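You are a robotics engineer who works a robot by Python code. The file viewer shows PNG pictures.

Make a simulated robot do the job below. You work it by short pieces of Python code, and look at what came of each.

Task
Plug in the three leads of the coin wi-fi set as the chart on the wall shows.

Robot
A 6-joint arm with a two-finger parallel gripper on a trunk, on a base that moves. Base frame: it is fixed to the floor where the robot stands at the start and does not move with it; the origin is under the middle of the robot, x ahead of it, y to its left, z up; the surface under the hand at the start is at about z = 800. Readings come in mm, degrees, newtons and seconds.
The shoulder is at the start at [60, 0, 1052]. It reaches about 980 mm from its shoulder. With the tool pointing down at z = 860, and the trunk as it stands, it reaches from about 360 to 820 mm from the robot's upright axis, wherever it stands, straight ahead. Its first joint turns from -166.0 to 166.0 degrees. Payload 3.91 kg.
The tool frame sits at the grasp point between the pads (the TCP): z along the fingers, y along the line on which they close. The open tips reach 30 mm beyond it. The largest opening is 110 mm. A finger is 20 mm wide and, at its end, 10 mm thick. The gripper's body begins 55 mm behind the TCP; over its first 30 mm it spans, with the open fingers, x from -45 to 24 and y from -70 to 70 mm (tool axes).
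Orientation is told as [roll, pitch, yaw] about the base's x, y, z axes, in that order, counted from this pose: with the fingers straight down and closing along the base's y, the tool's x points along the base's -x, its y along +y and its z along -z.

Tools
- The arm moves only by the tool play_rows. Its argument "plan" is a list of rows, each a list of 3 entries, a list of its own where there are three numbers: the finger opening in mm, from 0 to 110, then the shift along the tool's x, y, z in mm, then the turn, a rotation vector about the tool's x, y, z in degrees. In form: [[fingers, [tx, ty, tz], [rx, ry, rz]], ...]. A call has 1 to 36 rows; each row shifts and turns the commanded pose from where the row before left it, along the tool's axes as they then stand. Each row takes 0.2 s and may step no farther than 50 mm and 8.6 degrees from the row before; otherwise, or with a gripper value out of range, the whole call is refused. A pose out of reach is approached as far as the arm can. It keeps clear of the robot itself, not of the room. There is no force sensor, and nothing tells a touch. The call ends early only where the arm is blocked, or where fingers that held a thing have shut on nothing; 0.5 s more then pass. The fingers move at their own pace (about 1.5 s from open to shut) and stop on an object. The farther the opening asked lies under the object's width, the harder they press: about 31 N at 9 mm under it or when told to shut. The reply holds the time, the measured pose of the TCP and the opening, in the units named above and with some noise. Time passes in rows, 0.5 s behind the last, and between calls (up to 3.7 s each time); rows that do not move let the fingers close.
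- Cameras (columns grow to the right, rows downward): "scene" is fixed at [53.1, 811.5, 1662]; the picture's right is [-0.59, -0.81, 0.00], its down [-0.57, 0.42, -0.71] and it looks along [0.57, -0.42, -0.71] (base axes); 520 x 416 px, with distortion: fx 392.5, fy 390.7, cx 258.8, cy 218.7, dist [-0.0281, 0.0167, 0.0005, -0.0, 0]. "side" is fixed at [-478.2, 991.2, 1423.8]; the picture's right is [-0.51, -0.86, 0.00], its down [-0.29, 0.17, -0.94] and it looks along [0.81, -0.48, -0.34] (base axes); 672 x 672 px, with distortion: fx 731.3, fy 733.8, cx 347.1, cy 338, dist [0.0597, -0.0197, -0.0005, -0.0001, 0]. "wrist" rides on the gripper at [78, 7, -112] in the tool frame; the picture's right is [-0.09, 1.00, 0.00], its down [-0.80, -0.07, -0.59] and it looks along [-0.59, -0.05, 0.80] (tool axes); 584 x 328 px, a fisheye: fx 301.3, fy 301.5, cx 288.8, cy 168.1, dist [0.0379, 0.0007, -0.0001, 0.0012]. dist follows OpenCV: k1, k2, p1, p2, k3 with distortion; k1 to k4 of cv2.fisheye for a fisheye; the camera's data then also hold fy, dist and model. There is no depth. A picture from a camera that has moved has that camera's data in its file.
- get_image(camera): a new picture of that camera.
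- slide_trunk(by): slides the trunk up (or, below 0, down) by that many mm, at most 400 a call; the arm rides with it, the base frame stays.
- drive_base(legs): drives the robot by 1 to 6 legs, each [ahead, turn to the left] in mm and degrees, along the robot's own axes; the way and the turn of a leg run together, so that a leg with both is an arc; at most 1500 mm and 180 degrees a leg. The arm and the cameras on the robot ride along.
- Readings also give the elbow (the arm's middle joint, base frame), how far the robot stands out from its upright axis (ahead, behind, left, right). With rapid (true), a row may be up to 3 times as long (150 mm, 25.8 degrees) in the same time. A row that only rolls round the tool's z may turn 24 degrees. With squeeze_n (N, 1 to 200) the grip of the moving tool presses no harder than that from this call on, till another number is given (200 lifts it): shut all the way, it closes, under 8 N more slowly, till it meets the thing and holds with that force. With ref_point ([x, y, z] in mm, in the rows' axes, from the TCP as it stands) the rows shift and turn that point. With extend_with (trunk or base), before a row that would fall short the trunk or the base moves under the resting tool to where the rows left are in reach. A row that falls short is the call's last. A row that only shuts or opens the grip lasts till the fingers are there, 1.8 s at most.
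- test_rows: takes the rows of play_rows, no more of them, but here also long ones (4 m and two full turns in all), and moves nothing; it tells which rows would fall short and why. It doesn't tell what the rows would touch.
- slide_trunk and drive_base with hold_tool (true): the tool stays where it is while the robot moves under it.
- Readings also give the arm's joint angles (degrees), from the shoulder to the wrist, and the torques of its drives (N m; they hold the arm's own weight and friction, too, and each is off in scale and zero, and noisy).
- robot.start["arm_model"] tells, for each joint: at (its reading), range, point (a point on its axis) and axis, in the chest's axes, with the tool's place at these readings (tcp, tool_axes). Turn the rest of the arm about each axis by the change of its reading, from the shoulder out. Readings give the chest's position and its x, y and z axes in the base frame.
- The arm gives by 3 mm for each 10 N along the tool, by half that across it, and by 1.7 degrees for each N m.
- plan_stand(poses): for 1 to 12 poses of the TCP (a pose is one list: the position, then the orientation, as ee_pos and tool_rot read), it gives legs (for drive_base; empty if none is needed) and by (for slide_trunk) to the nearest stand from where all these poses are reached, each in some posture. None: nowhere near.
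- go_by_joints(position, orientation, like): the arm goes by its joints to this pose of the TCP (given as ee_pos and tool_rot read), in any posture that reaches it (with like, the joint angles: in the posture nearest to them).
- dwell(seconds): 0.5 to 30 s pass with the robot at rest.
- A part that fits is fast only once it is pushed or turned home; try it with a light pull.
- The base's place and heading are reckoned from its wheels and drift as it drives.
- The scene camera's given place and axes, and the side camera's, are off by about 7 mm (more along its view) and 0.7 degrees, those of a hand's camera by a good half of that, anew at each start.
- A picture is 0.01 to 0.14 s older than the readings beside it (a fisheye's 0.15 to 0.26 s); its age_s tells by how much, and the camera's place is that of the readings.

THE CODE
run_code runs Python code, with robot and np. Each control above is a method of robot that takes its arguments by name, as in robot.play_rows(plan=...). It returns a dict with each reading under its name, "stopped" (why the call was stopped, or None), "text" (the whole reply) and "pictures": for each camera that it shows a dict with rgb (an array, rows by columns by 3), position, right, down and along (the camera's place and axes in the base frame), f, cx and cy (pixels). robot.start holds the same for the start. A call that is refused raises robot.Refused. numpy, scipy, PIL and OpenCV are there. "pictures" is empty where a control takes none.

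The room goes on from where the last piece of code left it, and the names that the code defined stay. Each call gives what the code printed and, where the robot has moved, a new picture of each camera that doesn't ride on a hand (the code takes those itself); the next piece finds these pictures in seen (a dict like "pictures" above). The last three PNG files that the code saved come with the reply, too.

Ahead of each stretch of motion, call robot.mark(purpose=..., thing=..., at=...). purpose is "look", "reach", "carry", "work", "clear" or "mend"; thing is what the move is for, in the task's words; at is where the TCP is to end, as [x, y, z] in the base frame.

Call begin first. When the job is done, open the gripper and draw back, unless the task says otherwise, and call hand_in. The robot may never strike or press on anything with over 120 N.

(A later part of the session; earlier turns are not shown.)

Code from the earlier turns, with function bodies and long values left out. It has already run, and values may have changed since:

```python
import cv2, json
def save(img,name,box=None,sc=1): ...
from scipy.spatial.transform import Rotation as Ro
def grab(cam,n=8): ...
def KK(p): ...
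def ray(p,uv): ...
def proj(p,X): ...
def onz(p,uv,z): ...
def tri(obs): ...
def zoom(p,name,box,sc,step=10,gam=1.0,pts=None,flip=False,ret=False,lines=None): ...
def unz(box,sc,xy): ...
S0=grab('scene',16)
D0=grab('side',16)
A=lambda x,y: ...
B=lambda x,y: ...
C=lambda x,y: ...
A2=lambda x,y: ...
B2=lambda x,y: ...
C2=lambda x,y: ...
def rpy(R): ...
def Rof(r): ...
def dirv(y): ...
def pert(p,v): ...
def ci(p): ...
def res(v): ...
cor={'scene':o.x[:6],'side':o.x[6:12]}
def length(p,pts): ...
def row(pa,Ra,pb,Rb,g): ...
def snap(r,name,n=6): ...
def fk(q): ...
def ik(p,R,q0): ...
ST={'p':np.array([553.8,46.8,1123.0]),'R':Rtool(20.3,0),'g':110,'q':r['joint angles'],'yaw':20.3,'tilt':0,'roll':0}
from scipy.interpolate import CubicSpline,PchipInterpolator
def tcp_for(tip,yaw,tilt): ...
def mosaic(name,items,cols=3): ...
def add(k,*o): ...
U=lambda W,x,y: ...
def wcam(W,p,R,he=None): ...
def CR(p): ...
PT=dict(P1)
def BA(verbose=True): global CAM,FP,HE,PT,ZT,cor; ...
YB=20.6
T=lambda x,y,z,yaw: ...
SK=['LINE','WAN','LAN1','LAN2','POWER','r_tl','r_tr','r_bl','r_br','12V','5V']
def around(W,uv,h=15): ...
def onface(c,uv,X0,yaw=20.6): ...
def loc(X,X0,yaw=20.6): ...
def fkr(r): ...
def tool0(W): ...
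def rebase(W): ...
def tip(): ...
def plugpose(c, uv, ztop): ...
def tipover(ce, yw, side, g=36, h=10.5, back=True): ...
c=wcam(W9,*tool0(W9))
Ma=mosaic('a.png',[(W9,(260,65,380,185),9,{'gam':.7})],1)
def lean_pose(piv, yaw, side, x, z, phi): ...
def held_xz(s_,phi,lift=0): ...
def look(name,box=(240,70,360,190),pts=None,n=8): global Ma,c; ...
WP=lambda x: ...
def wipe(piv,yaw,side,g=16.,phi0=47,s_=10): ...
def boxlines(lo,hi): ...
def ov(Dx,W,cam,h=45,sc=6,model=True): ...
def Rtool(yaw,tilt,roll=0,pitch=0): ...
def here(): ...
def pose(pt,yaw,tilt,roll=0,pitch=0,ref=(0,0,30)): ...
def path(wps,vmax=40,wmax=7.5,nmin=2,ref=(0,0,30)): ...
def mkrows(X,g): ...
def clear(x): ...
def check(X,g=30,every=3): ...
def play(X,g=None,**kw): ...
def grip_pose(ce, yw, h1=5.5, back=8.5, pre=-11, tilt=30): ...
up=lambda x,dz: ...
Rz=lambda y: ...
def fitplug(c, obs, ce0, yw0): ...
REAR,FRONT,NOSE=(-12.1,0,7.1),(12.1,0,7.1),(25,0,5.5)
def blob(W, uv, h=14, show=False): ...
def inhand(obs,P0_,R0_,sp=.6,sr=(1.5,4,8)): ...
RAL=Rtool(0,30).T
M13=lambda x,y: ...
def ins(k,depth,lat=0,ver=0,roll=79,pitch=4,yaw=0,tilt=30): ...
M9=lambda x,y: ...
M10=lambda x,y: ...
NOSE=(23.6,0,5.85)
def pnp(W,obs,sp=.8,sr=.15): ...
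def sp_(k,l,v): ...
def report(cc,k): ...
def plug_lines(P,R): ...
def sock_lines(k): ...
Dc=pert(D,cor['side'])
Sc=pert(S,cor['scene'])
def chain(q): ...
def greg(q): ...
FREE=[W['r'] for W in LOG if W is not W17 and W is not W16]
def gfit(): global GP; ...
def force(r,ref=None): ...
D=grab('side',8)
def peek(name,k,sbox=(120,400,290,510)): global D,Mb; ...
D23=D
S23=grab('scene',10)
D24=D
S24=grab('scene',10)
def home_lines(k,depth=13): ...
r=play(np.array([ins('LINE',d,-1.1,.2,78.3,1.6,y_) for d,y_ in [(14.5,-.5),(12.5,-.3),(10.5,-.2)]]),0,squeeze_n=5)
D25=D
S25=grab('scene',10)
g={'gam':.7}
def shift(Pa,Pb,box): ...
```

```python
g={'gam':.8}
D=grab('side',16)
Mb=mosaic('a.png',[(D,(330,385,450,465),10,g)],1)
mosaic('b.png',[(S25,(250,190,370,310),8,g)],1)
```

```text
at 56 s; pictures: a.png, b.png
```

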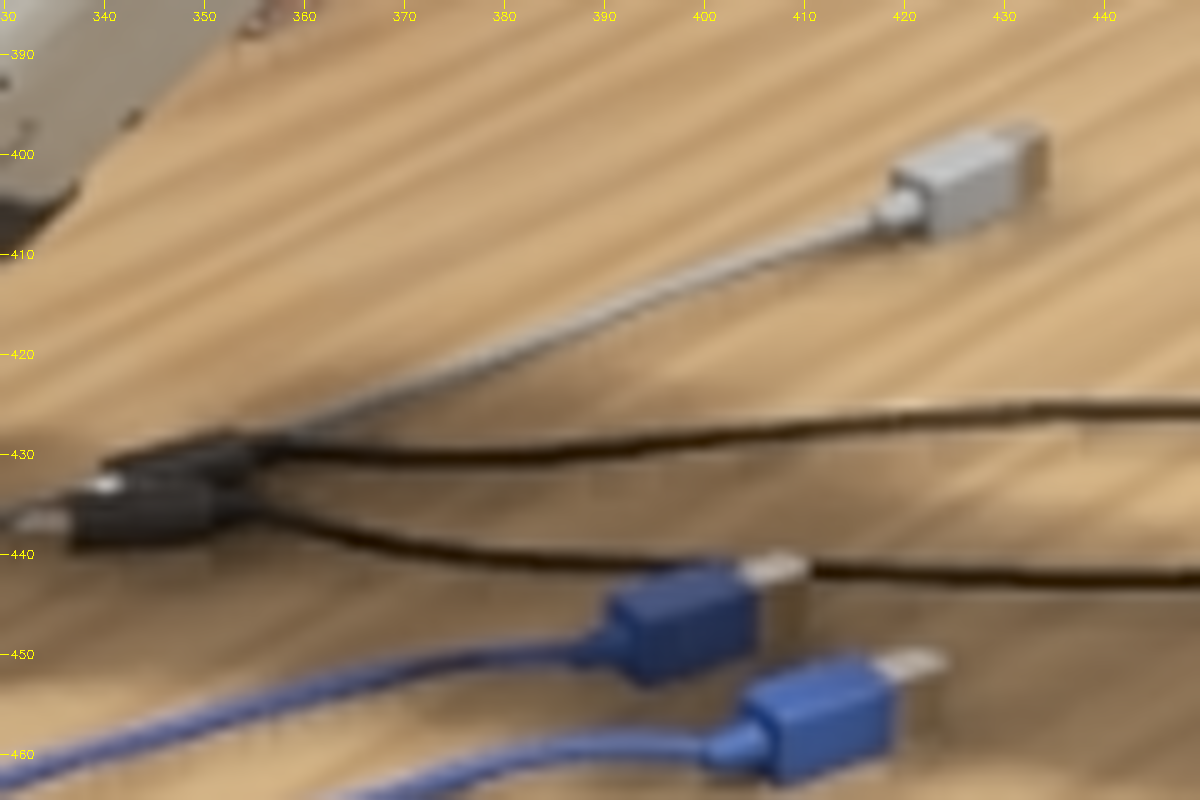

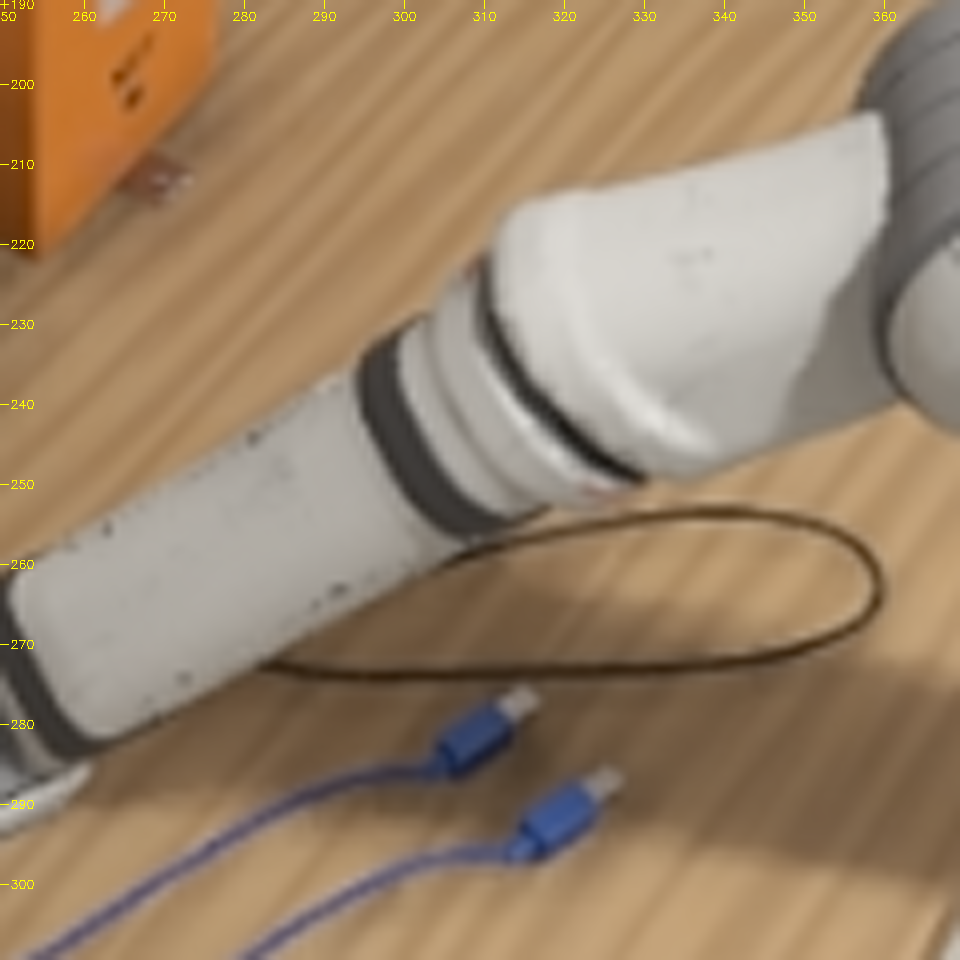

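```python
Dc=pert(D0,cor['side']);Sc=pert(S0,cor['scene'])
ce,yw=fitplug(Dc,[(REAR,Mb(908,177)[1]),(FRONT,Mb(1000,138)[1]),(NOSE,Mb(1031,128)[1])],[590,190],-75)
Gp=grip_pose(ce,yw,h1=5.8)
x0=ins('LINE',14,-1.1,.4,78.3,1.6,-.3)
robot.mark(purpose='clear',thing='grey lead, plug in OUTLET LINE',at=[float(v) for v in ins('LINE',2,-22,8)[:3].round()])
r=play(np.array([x0,x0]),[0,28],squeeze_n=5)
X=path([ins('LINE',2,-20,8,77,1.6),ins('LINE',-20,-70,60,58,1,-8,tilt=20),pose([585,400,915],-30,18,15),up(Gp,70)+np.r_[-dirv(yw)*25,0,0,0,0],up(Gp,20)],vmax=38);check(X,32,2)
```

```text
plug [581.69 196.14 -78.61] [ 0.3 -0.3 -0.5  0.2  0.3  0.1]
t 57.1 stopped None rows 2 open 28.1 cmd [559.05 703.59 847.24  20.3   30.    78.3    1.6 ] 
 meas-cmd [-0.55 -0.59 -1.94] [0.08 0.12 0.02] fk-cmd [-0.04 -1.16 -0.74] 
 q [-27.2, 49.5, 0.0, 88.6, 132.7, 46.2, -64.3] tq [1.32, -25.79, -0.63, -5.91, 0.36, 0.97, -0.06] chest z 904.0
0 [557.3 696.4 848.8  20.5  30.   78.1   1.6] [-27.  49.   0.  90. 132.  46. -65.] 0.0 clear 3.8 21 21
2 [553.6 657.9 889.8  17.9  25.   69.2   1.4] [-25.  40.   0.  94. 117.  39. -55.] 0.0 clear 53.5 91 35
4 [552.1 619.7 922.6  10.8  19.7  54.9   0.9] [-24.  31.   0.  95.  88.  27. -29.] 0.0 clear 103.2 168 49
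6 [556.  561.2 931.5   1.1  18.9  42.9   0.6] [-24.  25.   0. 100.  53.  19.   6.] 0.0 clear 126.6 207 70
8 [562.8 499.9 937.3  -9.5  18.4  32.1   0.3] [-23.  20.   0. 102.   8.  22.  52.] 0.0 clear 145.7 235 83
10 [569.8 440.7 941.  -20.8  18.1  22.2   0.1] [-22.  18.   0. 102. -12.  33.  75.] 0.0 clear 161.3 255 87
12 [573.6 387.9 942.6 -32.7  18.1  13.2   0. ] [-20.  18.   0. 101. -19.  46.  87.] 0.0 clear 173.1 265 90
14 [574.3 347.6 940.1 -45.1  20.1   5.8   0. ] [-19.  19.   0.  99. -23.  57.  98.] 0.0 clear 177.0 265 93
16 [575.5 311.1 934.3 -57.9  23.4  -1.    0. ] [-17.  22.   0.  96. -25.  68. 106.] 0.0 clear 173.4 255 95
18 [577.5 272.  924.  -71.   27.4  -7.4   0. ] [-14.  25.   0.  93. -25.  77. 113.] 0.0 clear 153.6 238 94
20 [580.6 220.4 887.1 -78.6  30.  -11.    0. ] [ -9.  28.   0.  96. -26.  77. 116.] 0.0 clear 110.8 194 98
22 [583.9 212.  858.3 -78.6  30.  -11.    0. ] [ -8.  30.   0.  98. -27.  73. 117.] 0.0 clear 82.1 166 98
every row is in reach
at 57 s; pictures: scene, side
```

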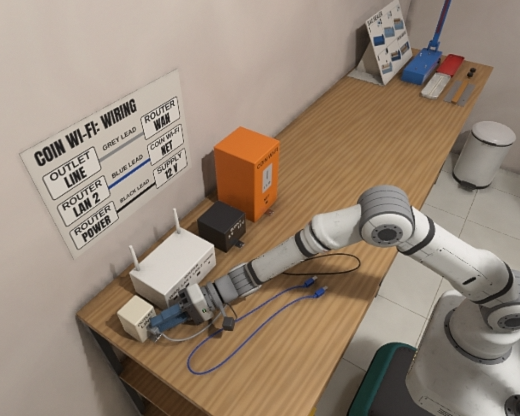

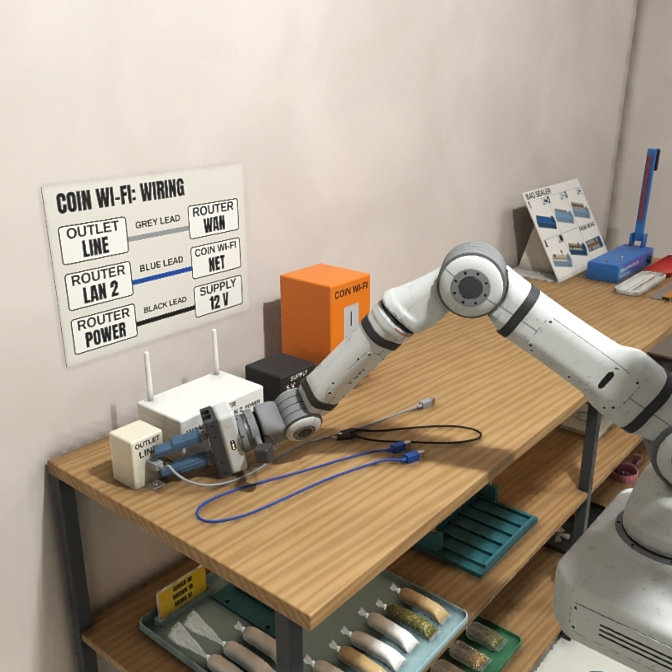

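```python
W26=peek('free','LINE');D26=D;S26=grab('scene',10);FREE.append(r)
print(shift(D25,D26,(150,463,161,472)))
g={'gam':.7}
mosaic('c.png',[(D25,(140,450,172,478),13,g),(D26,(140,450,172,478),13,g),(D26,(140,450,172,478),13,dict(g,lines=[proj(Dc,L) for L in home_lines('LINE')])),(S25,(140,316,172,344),13,g),(S26,(140,316,172,344),13,g),(S26,(140,316,172,344),13,dict(g,lines=[proj(Sc,L) for L in home_lines('LINE')]))],3)
Mb=mosaic('a.png',[(W26,(215,75,335,160),10,dict(g,lines=[proj(c,L) for L in home_lines('LINE')],pts=proj(c,[PT[k] for k in ['ot_l','ot_r','o_bl']])))],1)
```

```text
tool-cmd [-0.91 -0.88 -1.34]
nose [12.8  -1.55 -0.95] cmd [14.  -1.1  0.4] ang [79.3  2.6  0.2] low 0.7
[ 0.99 -0.1   0.  ]
at 57 s; pictures: b.png, c.png, a.png
```

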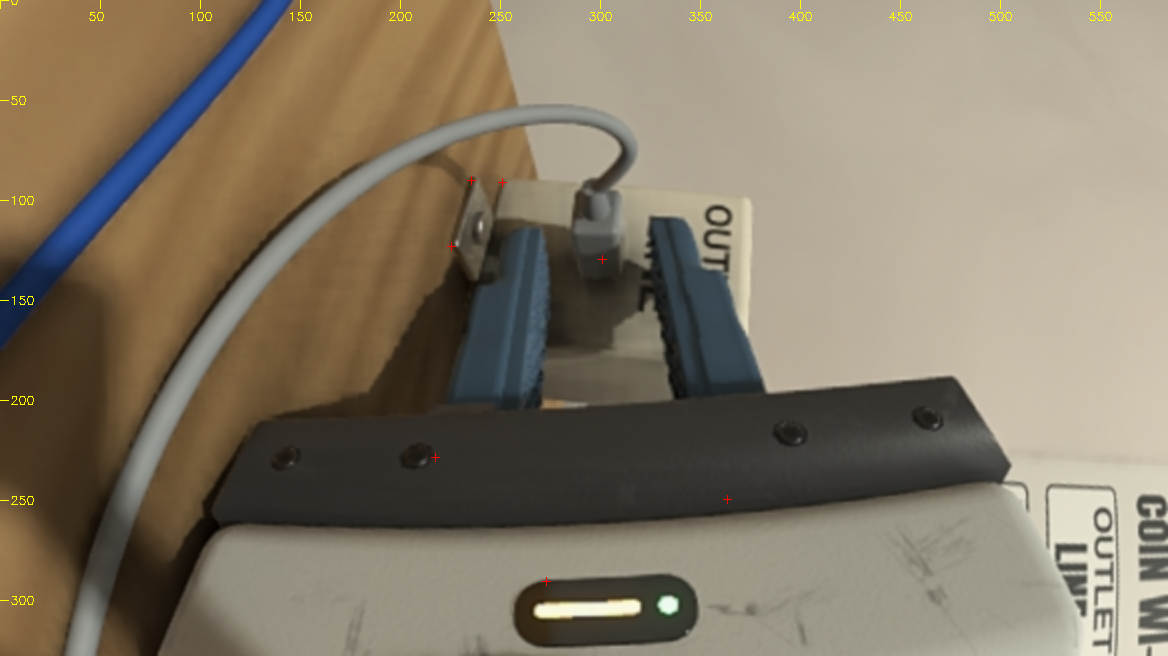

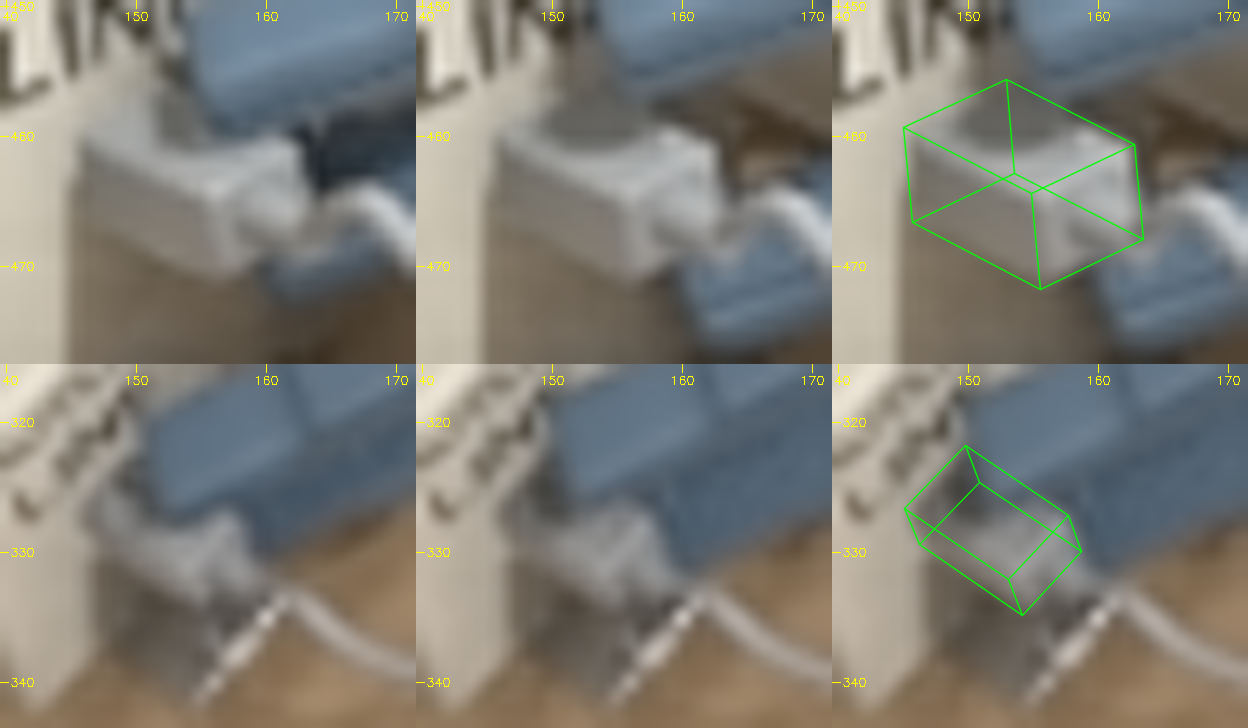

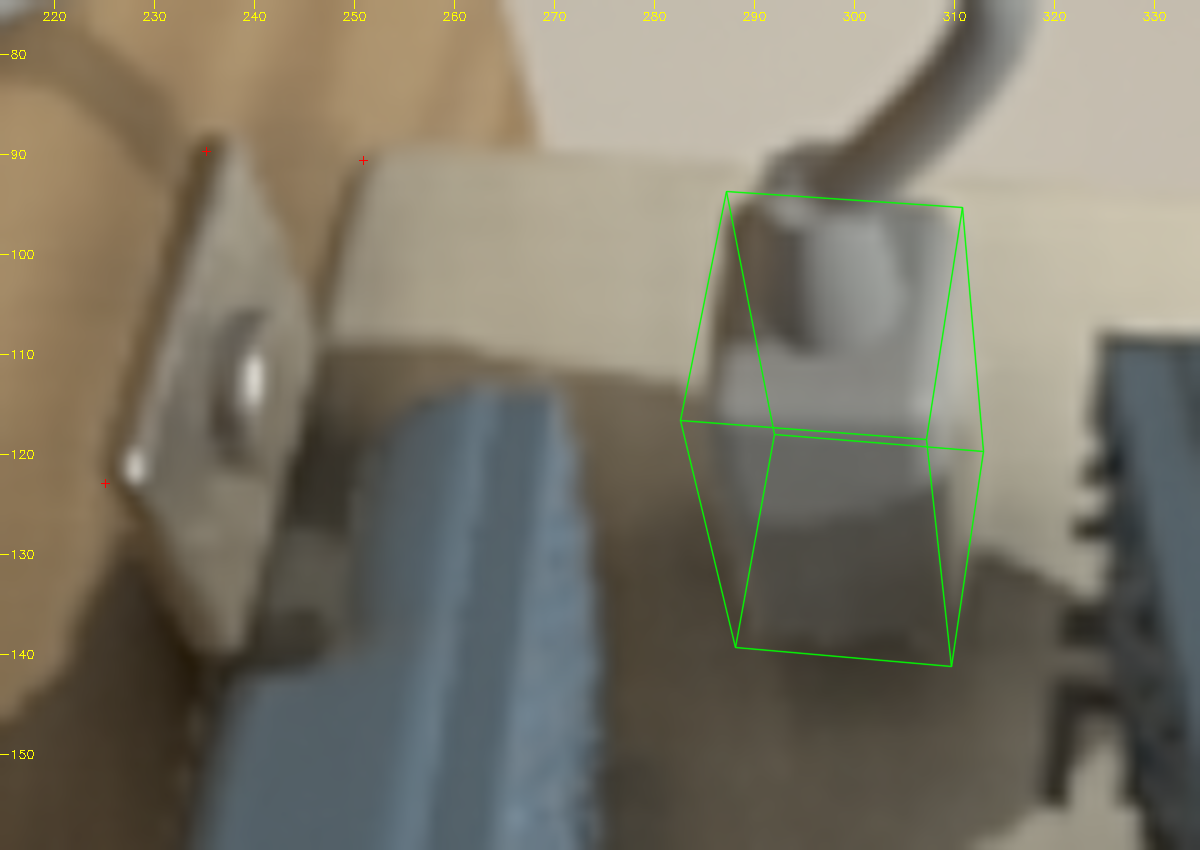

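```python
def path(wps,vmax=40,wmax=7.5,nmin=2,ref=(0,0,30),lead=None,ease=2.5):
    ref=np.array(ref,float)
    Q=np.array([here() if lead is None else lead[-1]]+list(wps));Q[:,:3]+=[Rtool(*q[3:])@ref for q in Q]
    cost=lambda d:np.maximum(np.linalg.norm(d[:,:3],axis=1)/vmax,np.linalg.norm(d[:,3:],axis=1)/wmax)+1e-9
    u=np.r_[0,np.cumsum(np.sqrt(cost(np.diff(Q,axis=0))))]
    sp=PchipInterpolator(u,Q);uu=np.linspace(0,u[-1],400);X=sp(uu)
    Rs=Ro.from_matrix([Rtool(*x[3:]) for x in X]);ang=np.degrees((Rs[:-1].inv()*Rs[1:]).magnitude())
    c_=np.r_[0,np.cumsum(np.maximum(np.linalg.norm(np.diff(X[:,:3],axis=0),axis=1)/vmax,ang/wmax)+1e-9)]
    n=nmin
    while True:
        k=np.arange(n)+.5;v=np.minimum(1,np.minimum((k+(0 if lead is None else .7))/2.5,(n-k)/ease))
        if v.sum()>=c_[-1]: break
        n+=1
    X=sp(np.interp(np.cumsum(v)/v.sum()*c_[-1],c_,uu));X[:,:3]-=[Rtool(*q[3:])@ref for q in X]
    return X if lead is None else np.vstack([lead,X])
def backout():
    x=here();z=ST['R'][:,2]
    return [x+np.r_[-z*a+[0,0,b],0,0,0,0] for a,b in [(6,.7),(18,2.5)]]
robot.mark(purpose='reach',thing='grey lead, second plug',at=[float(v) for v in Gp[:3].round()])
X=path([ins('LINE',-20,-70,60,58,1,-8,tilt=20),pose([585,400,915],-30,18,15),up(Gp,70)+np.r_[-dirv(yw)*25,0,0,0,0],up(Gp,20)],vmax=36,lead=backout(),ease=3.5)
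r=play(X,30,squeeze_n=200)
```

```text
t 62.4 stopped None rows 25 open 31.4 cmd [583.92 211.99 858.34 -78.61  30.   -11.     0.  ] 
 meas-cmd [-0.52  0.51  2.06] [-0.11  0.01  0.2 ] fk-cmd [0.92 0.53 1.29] 
 q [-8.2, 30.0, 0.0, 98.0, -26.7, 73.6, 116.5] tq [0.1, -19.91, -0.45, -5.74, -0.18, 0.35, -0.1] chest z 904.0
at 62 s; pictures: scene, side
```

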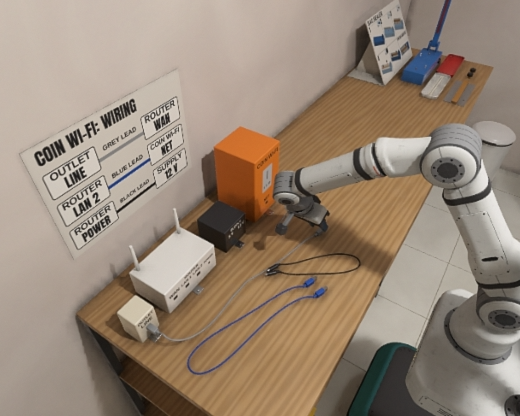

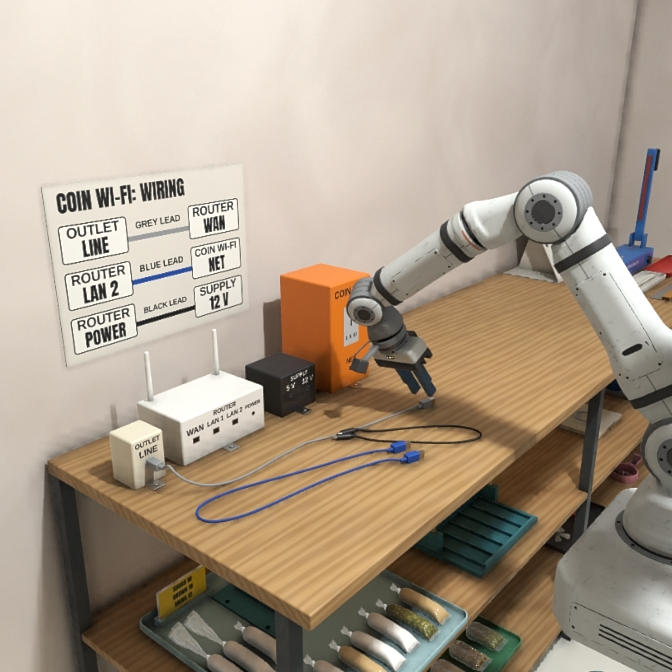

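```python
W27=look('g2near',box=(240,50,360,170));FREE.append(r)
zoom(W27,'c.png',(240,50,360,170),8,gam=.7,lines=[proj(c,L) for L in plug_lines(ce,Rz(yw))])
```

```text
tool-cmd [0.05 1.05 1.44]
at 62 s; pictures: b.png, a.png, c.png
```

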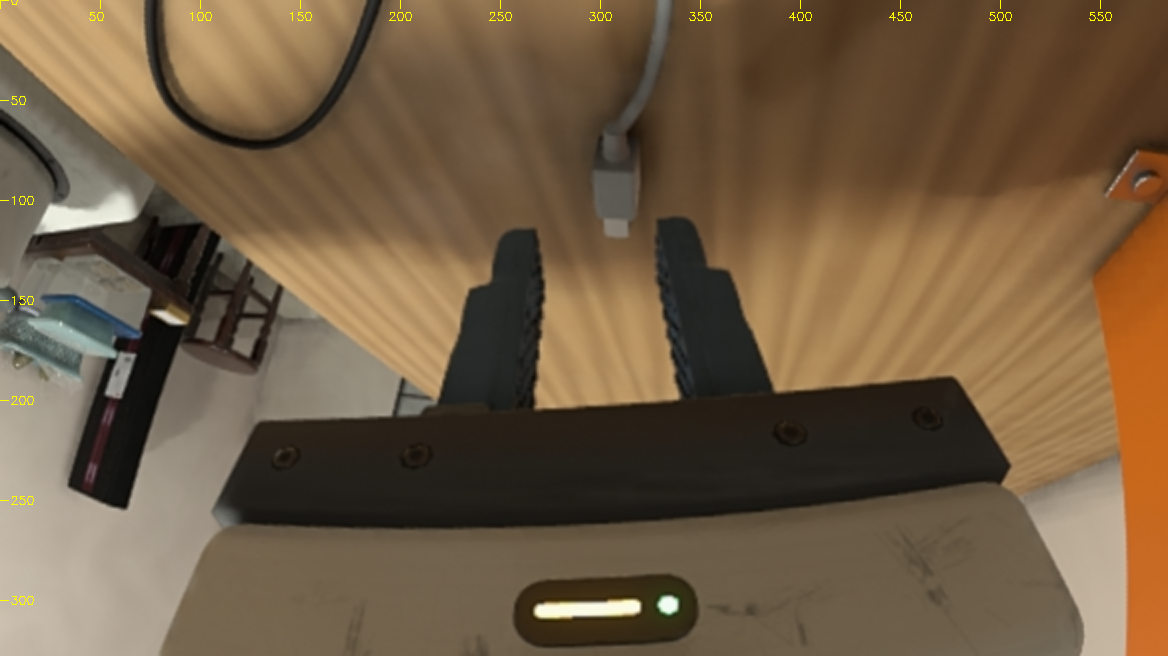

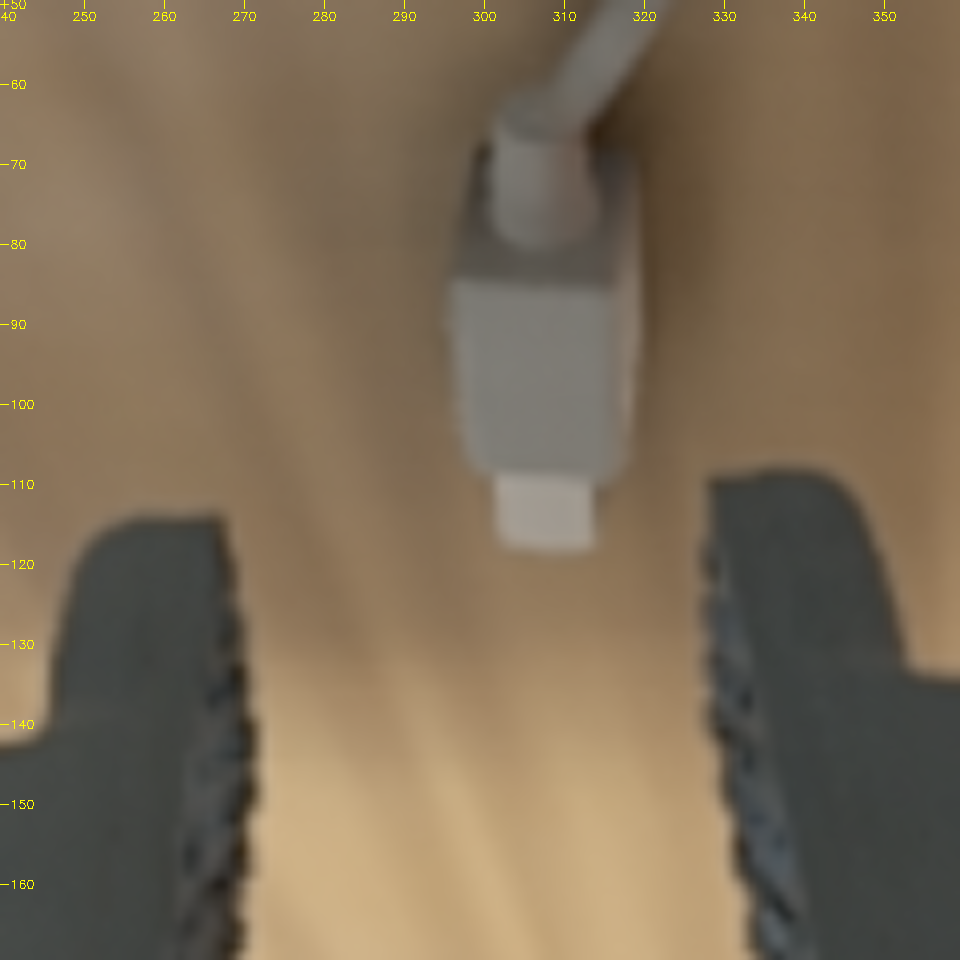

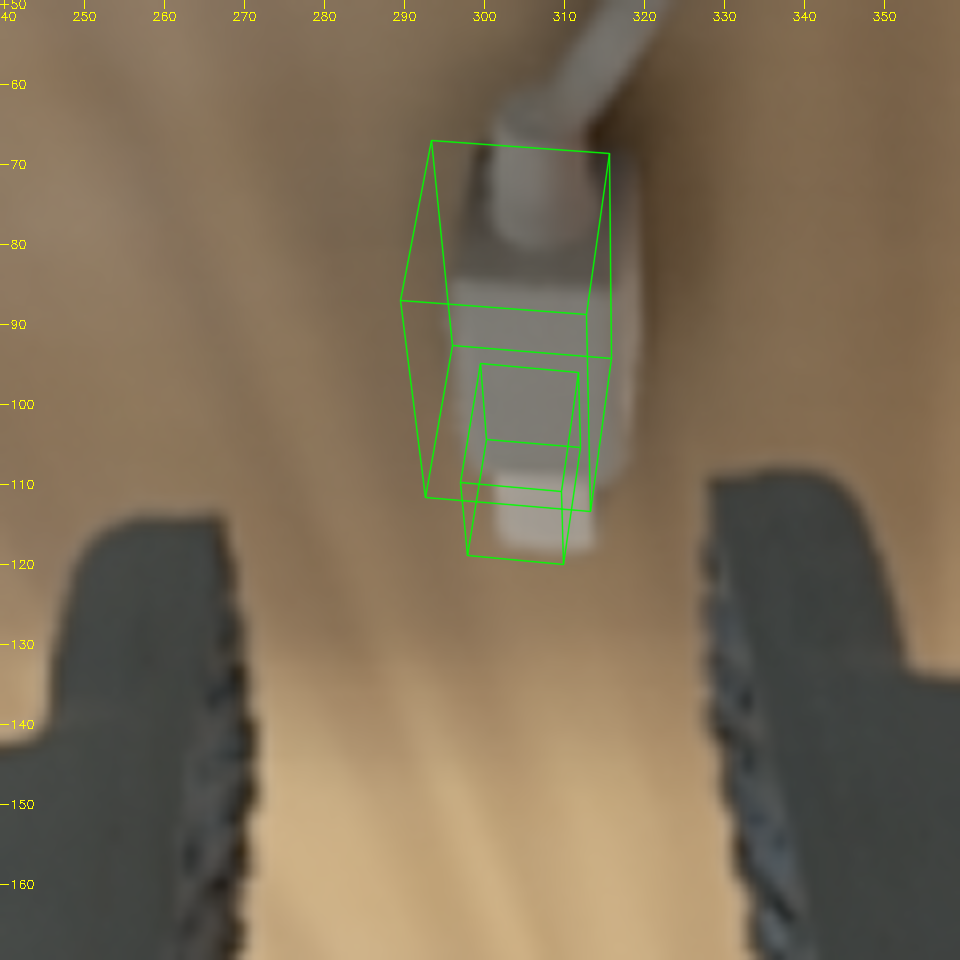

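```python
ce,yw=fitplug(c,[(REAR,Ma(536,284)[1]),(FRONT,Ma(545,476)[1]),(NOSE,Ma(547,551)[1])],ce,yw)
ST['p']=ST['p']+0.7*(c['tp']-ST['p'])
Gp=grip_pose(ce,yw,h1=5.5,back=8.8)
X=path([Gp],vmax=12)
r=play(np.vstack([X,X[-1]]),[22]*len(X)+[0],squeeze_n=14)
```

```text
plug [584.06 199.45 -79.03] [ 0.   0.  -0.2  0.5  0.2 -0.6]
t 65.0 stopped None rows 6 open 12.2 cmd [586.34 215.58 838.04 -79.03  30.   -11.     0.  ] 
 meas-cmd [ 0.66 -0.28  0.46] [-0.24  0.06  0.07] fk-cmd [ 1.59 -0.08  0.29] 
 q [-8.3, 32.3, 0.0, 97.9, -26.9, 71.9, 118.0] tq [0.76, -18.93, -0.29, -5.33, -0.15, 0.22, -0.03] chest z 904.0
at 65 s; pictures: scene, side
```

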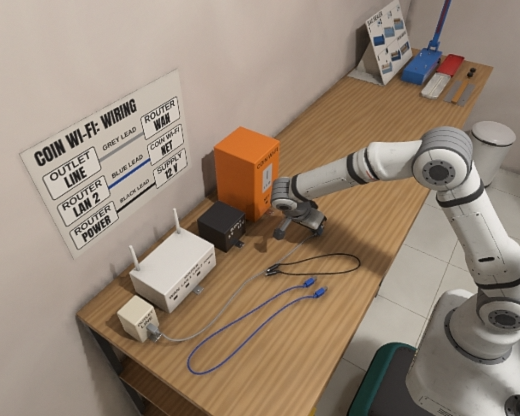

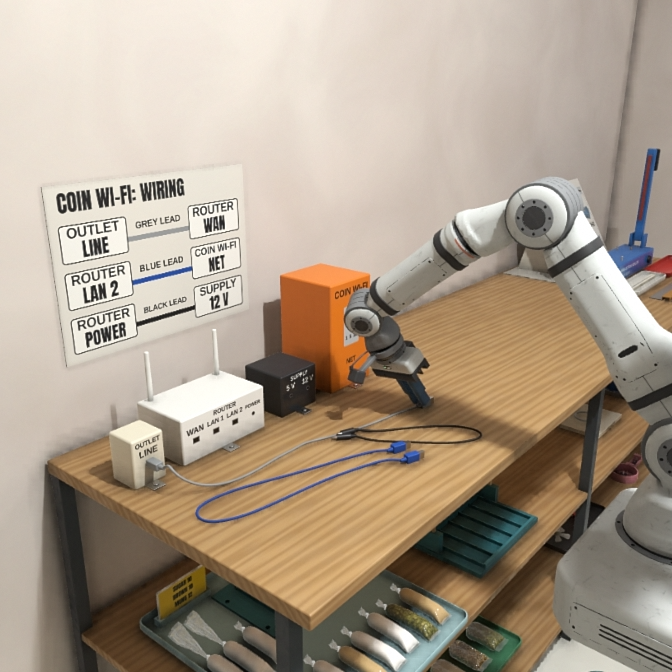

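```python
W28=look('g2grip',box=(240,70,360,190))
zoom(W28,'c.png',(240,70,360,190),8,gam=.7,lines=[proj(c,L) for L in plug_lines(ce,Rz(yw))])
```

```text
tool-cmd [1.29 0.36 0.63]
at 65 s; pictures: b.png, a.png, c.png
```

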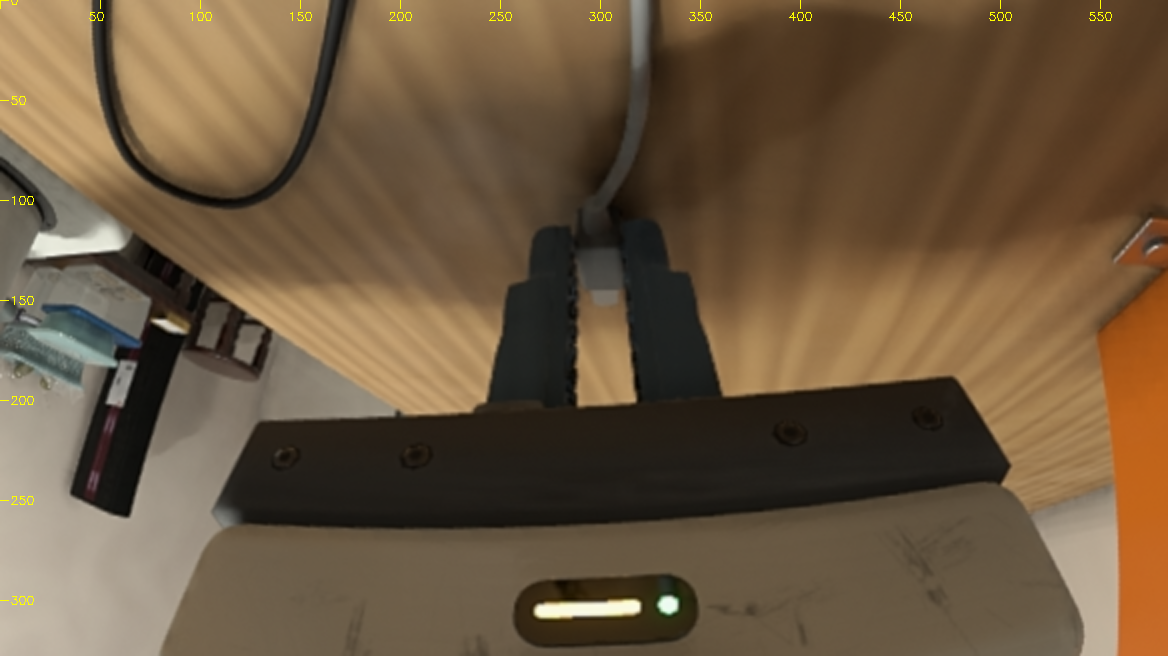

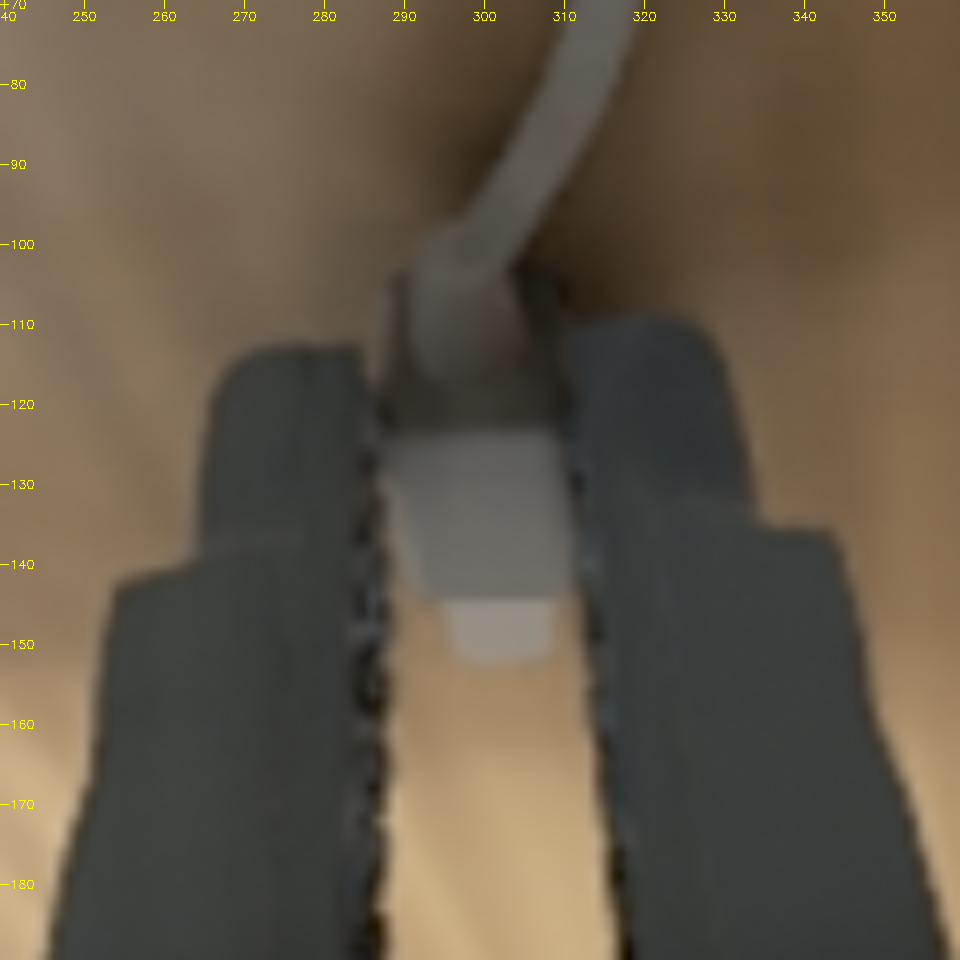

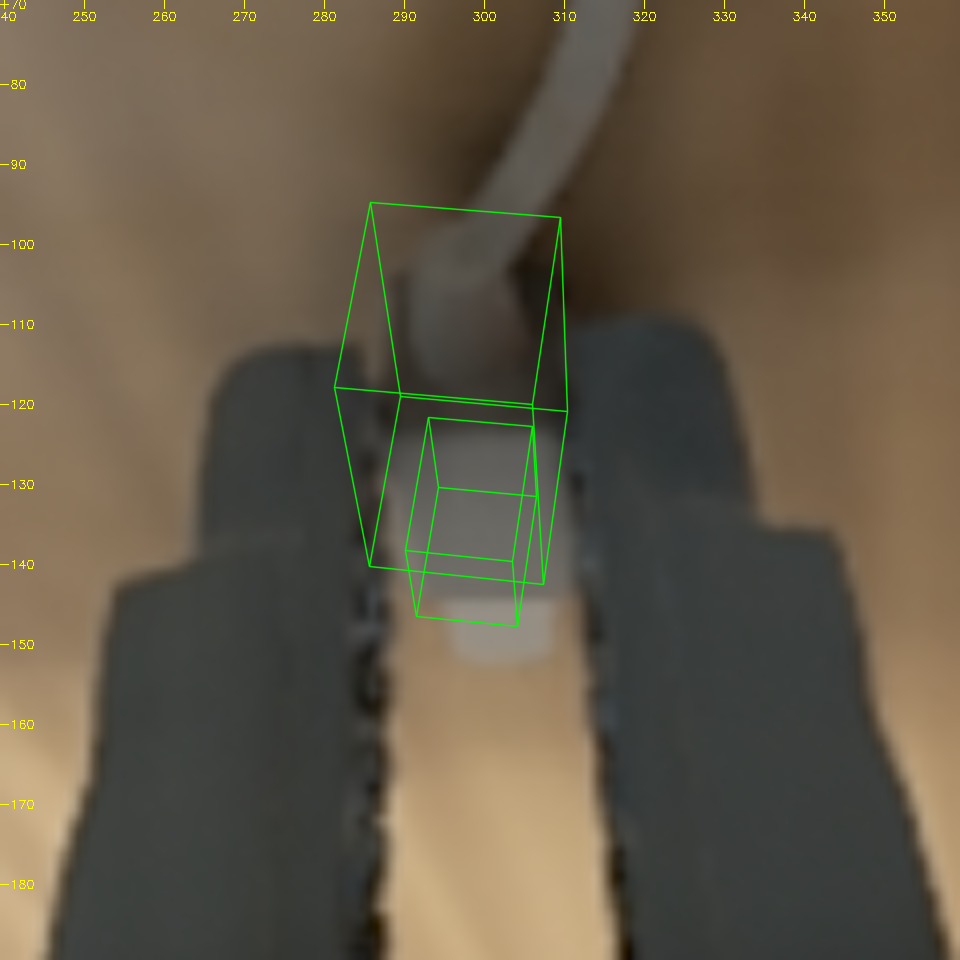

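```python
Pp=c['tR'].T@(ce-c['tp']);print(Pp);Pp[1]=0
PL,PR=inhand([((-12.1,-6.4,7.1),Ma(377,433)[1]),((-12.1,6.4,7.1),Ma(565,429)[1]),(FRONT,Ma(497,599)[1]),(NOSE,Ma(505,662)[1]),((-12.1,0,-7.1),Ma(475,265)[1])],Pp,RAL,sp=1.5);NP=PL+25.5*PR[:,0];print(PL,NP)
ST['p']=ST['p']+0.5*(c['tp']-ST['p'])
robot.mark(purpose='carry',thing='grey lead, second plug, to ROUTER WAN',at=[float(v) for v in ins('WAN',0)[:3].round()])
X=path([pose([584,207,850],-76,30,-9),pose([520,340,1000],-35,26,0),pose([388,520,1000],14,22,12),ins('WAN',-135,0,60,48,4,tilt=22),ins('WAN',-75,0,26,78,9),ins('WAN',-27,0,8,86,13)],vmax=36,ease=3.5);check(X,0,2)
```

```text
[ 2.189 -0.726 34.573]
in hand [-4.26  0.86  1.75  4.23 -1.1   1.23] [-0.2  0.2  0.3  0.1 -0.2  0.7  0.1 -0.4 -0.  -0.6]
[-2.071  0.86  36.324] [-24.399   1.391  48.628]
0 [586.7 216.2 845.5 -78.8  30.  -10.6   0. ] [ -8.  31.   0.  98. -27.  72. 118.] 0.0 clear 69.6 153 94
2 [579.6 232.  899.7 -72.6  29.8  -7.9   0. ] [-11.  25.   0.  98. -28.  74. 114.] 0.0 clear 126.9 209 104
4 [559.3 267.3 958.5 -60.9  28.6  -5.3   0. ] [-16.  18.   0.  99. -29.  74. 107.] 0.0 clear 189.2 271 122
6 [ 533.4  309.9 1007.8  -47.1   27.2   -2.6    0. ] [-22.  13.   0.  98. -28.  73.  98.] 0.0 clear 242.4 323 138
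8 [ 504.1  354.8 1027.   -32.7   25.8    0.5    0. ] [-27.   9.   0.  99. -27.  69.  90.] 0.0 clear 264.7 345 159
10 [ 465.3  398.6 1027.3  -18.2   24.5    3.     0. ] [-33.   6.   0. 103. -25.  63.  82.] 0.0 clear 263.6 347 191
12 [ 422.9  443.3 1027.4   -3.7   23.3    5.5    0. ] [-38.   5.   0. 104. -22.  57.  73.] 0.0 clear 262.3 348 226
14 [ 384.3  493.  1027.4   10.4   22.2    9.4    0. ] [-43.   5.   0. 104. -16.  51.  62.] 0.0 clear 259.0 348 245
16 [ 394.1  537.1 1004.5   17.5   22.    21.6    0.7] [-39.   8.   0. 105.   1.  37.  46.] 0.0 clear 223.4 315 220
18 [427.1 556.1 957.3  19.9  22.   36.1   2.4] [-32.  14.   0. 109.  41.  25.   8.] 0.0 clear 160.3 247 180
20 [458.2 568.8 919.6  20.6  22.2  50.8   4.4] [-26.  21.   0. 111.  85.  30. -33.] 0.0 clear 106.6 178 145
22 [479.5 575.6 897.2  20.6  26.2  65.2   6.4] [-23.  27.   0. 114. 113.  40. -55.] 0.0 clear 68.8 117 128
24 [510.  586.2 874.3  20.6  30.   79.3   9.4] [-22.  35.   0. 112. 128.  52. -61.] 0.0 clear 33.1 57 101
26 [545.6 599.2 859.5  20.6  30.   85.5  12.6] [-20.  41.   0. 106. 128.  56. -55.] 0.0 clear 12.1 28 63
27 [550.2 600.8 858.   20.6  30.   86.   13. ] [-20.  41.   0. 105. 128.  57. -54.] 0.0 clear 10.2 26 58
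every row is in reach
at 65 s; pictures: scene, side
```

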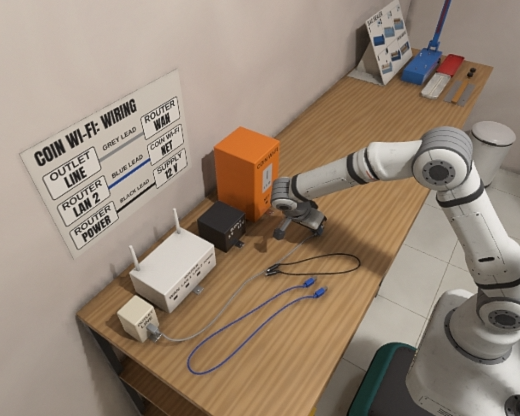

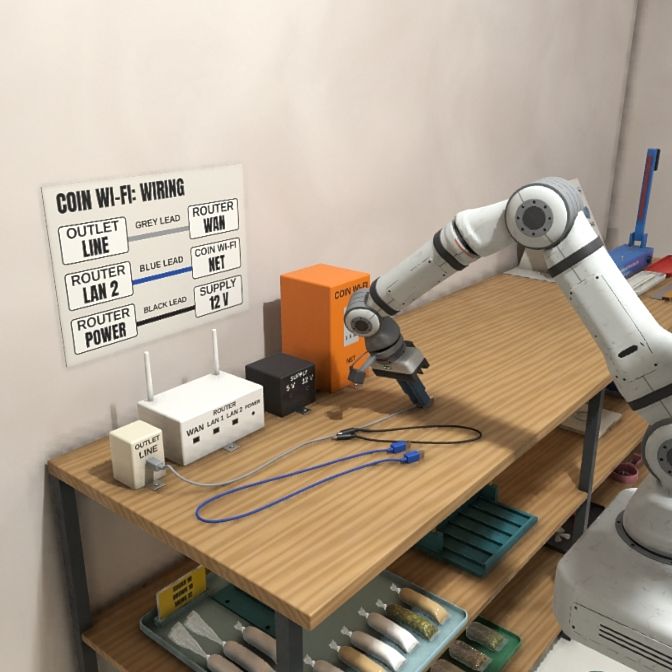

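```python
X=path([pose([586,210,850],-77,30,-9),pose([570,350,1000],-50,26,-2),pose([405,520,1000],12,22,12),ins('WAN',-135,0,60,48,4,tilt=22),ins('WAN',-75,0,26,78,9),ins('WAN',-27,0,8,86,13)],vmax=36,ease=3.5)
r=play(X,0)
```

```text
t 71.5 stopped None rows 30 open 12.5 cmd [550.2  600.85 858.03  20.6   30.    86.    13.  ] 
 meas-cmd [-0.4  -1.15 -1.23] [-0.25  0.29 -0.2 ] fk-cmd [-0.24 -0.32 -1.28] 
 q [-19.9, 41.4, 0.0, 104.9, 128.3, 56.4, -54.1] tq [0.37, -24.18, -0.6, -5.18, 0.62, 0.97, -0.05] chest z 904.0
at 71 s; pictures: scene, side
```

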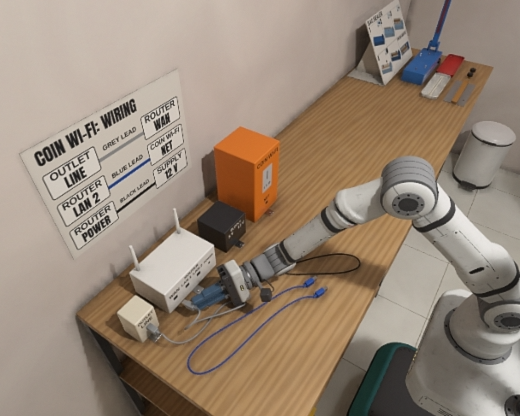

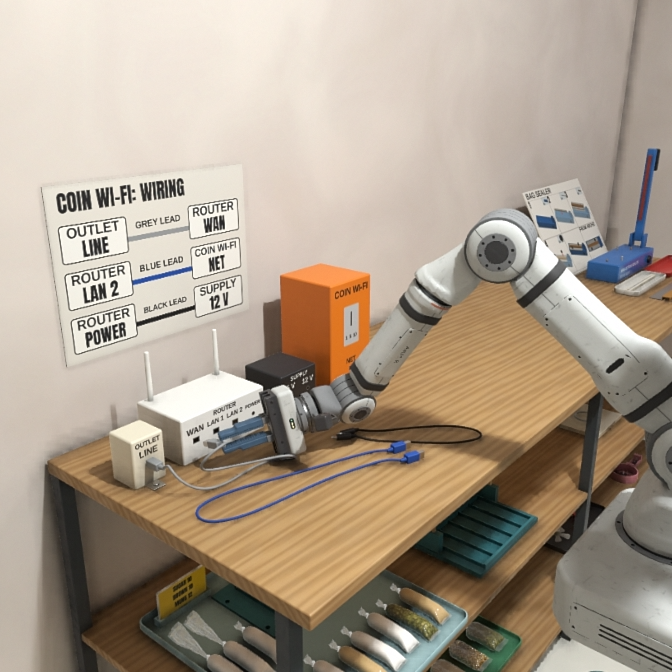

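```python
W29=look('preWAN',pts=SK+['ot_r','ot_l','o_bl','rt_l','rt_r'])
Mb=mosaic('a.png',[(W29,(215,95,275,185),10,{'gam':.7}),(W29,(270,90,330,180),10,{'gam':.7})],2)
D=grab('side',12);S=grab('scene',12);zoom(D,'c.png',(120,360,420,560),4);report(c,'WAN');force(r)
```

```text
tool-cmd [-0.73 -1.32 -1.51]
nose [-28.12  -1.13   6.24] cmd [-27.   0.   8.] ang [89.9 12.  -1.3] low 8.9
force on hand (in,left,up) [-0.8 -1.   0.3] dtq [-0.59 -0.45  0.29  0.15 -0.05  0.02] misfit [ 1.3  1.6 -2.2 -1.9  0.5 -0.4]
at 71 s; pictures: b.png, a.png, c.png
```

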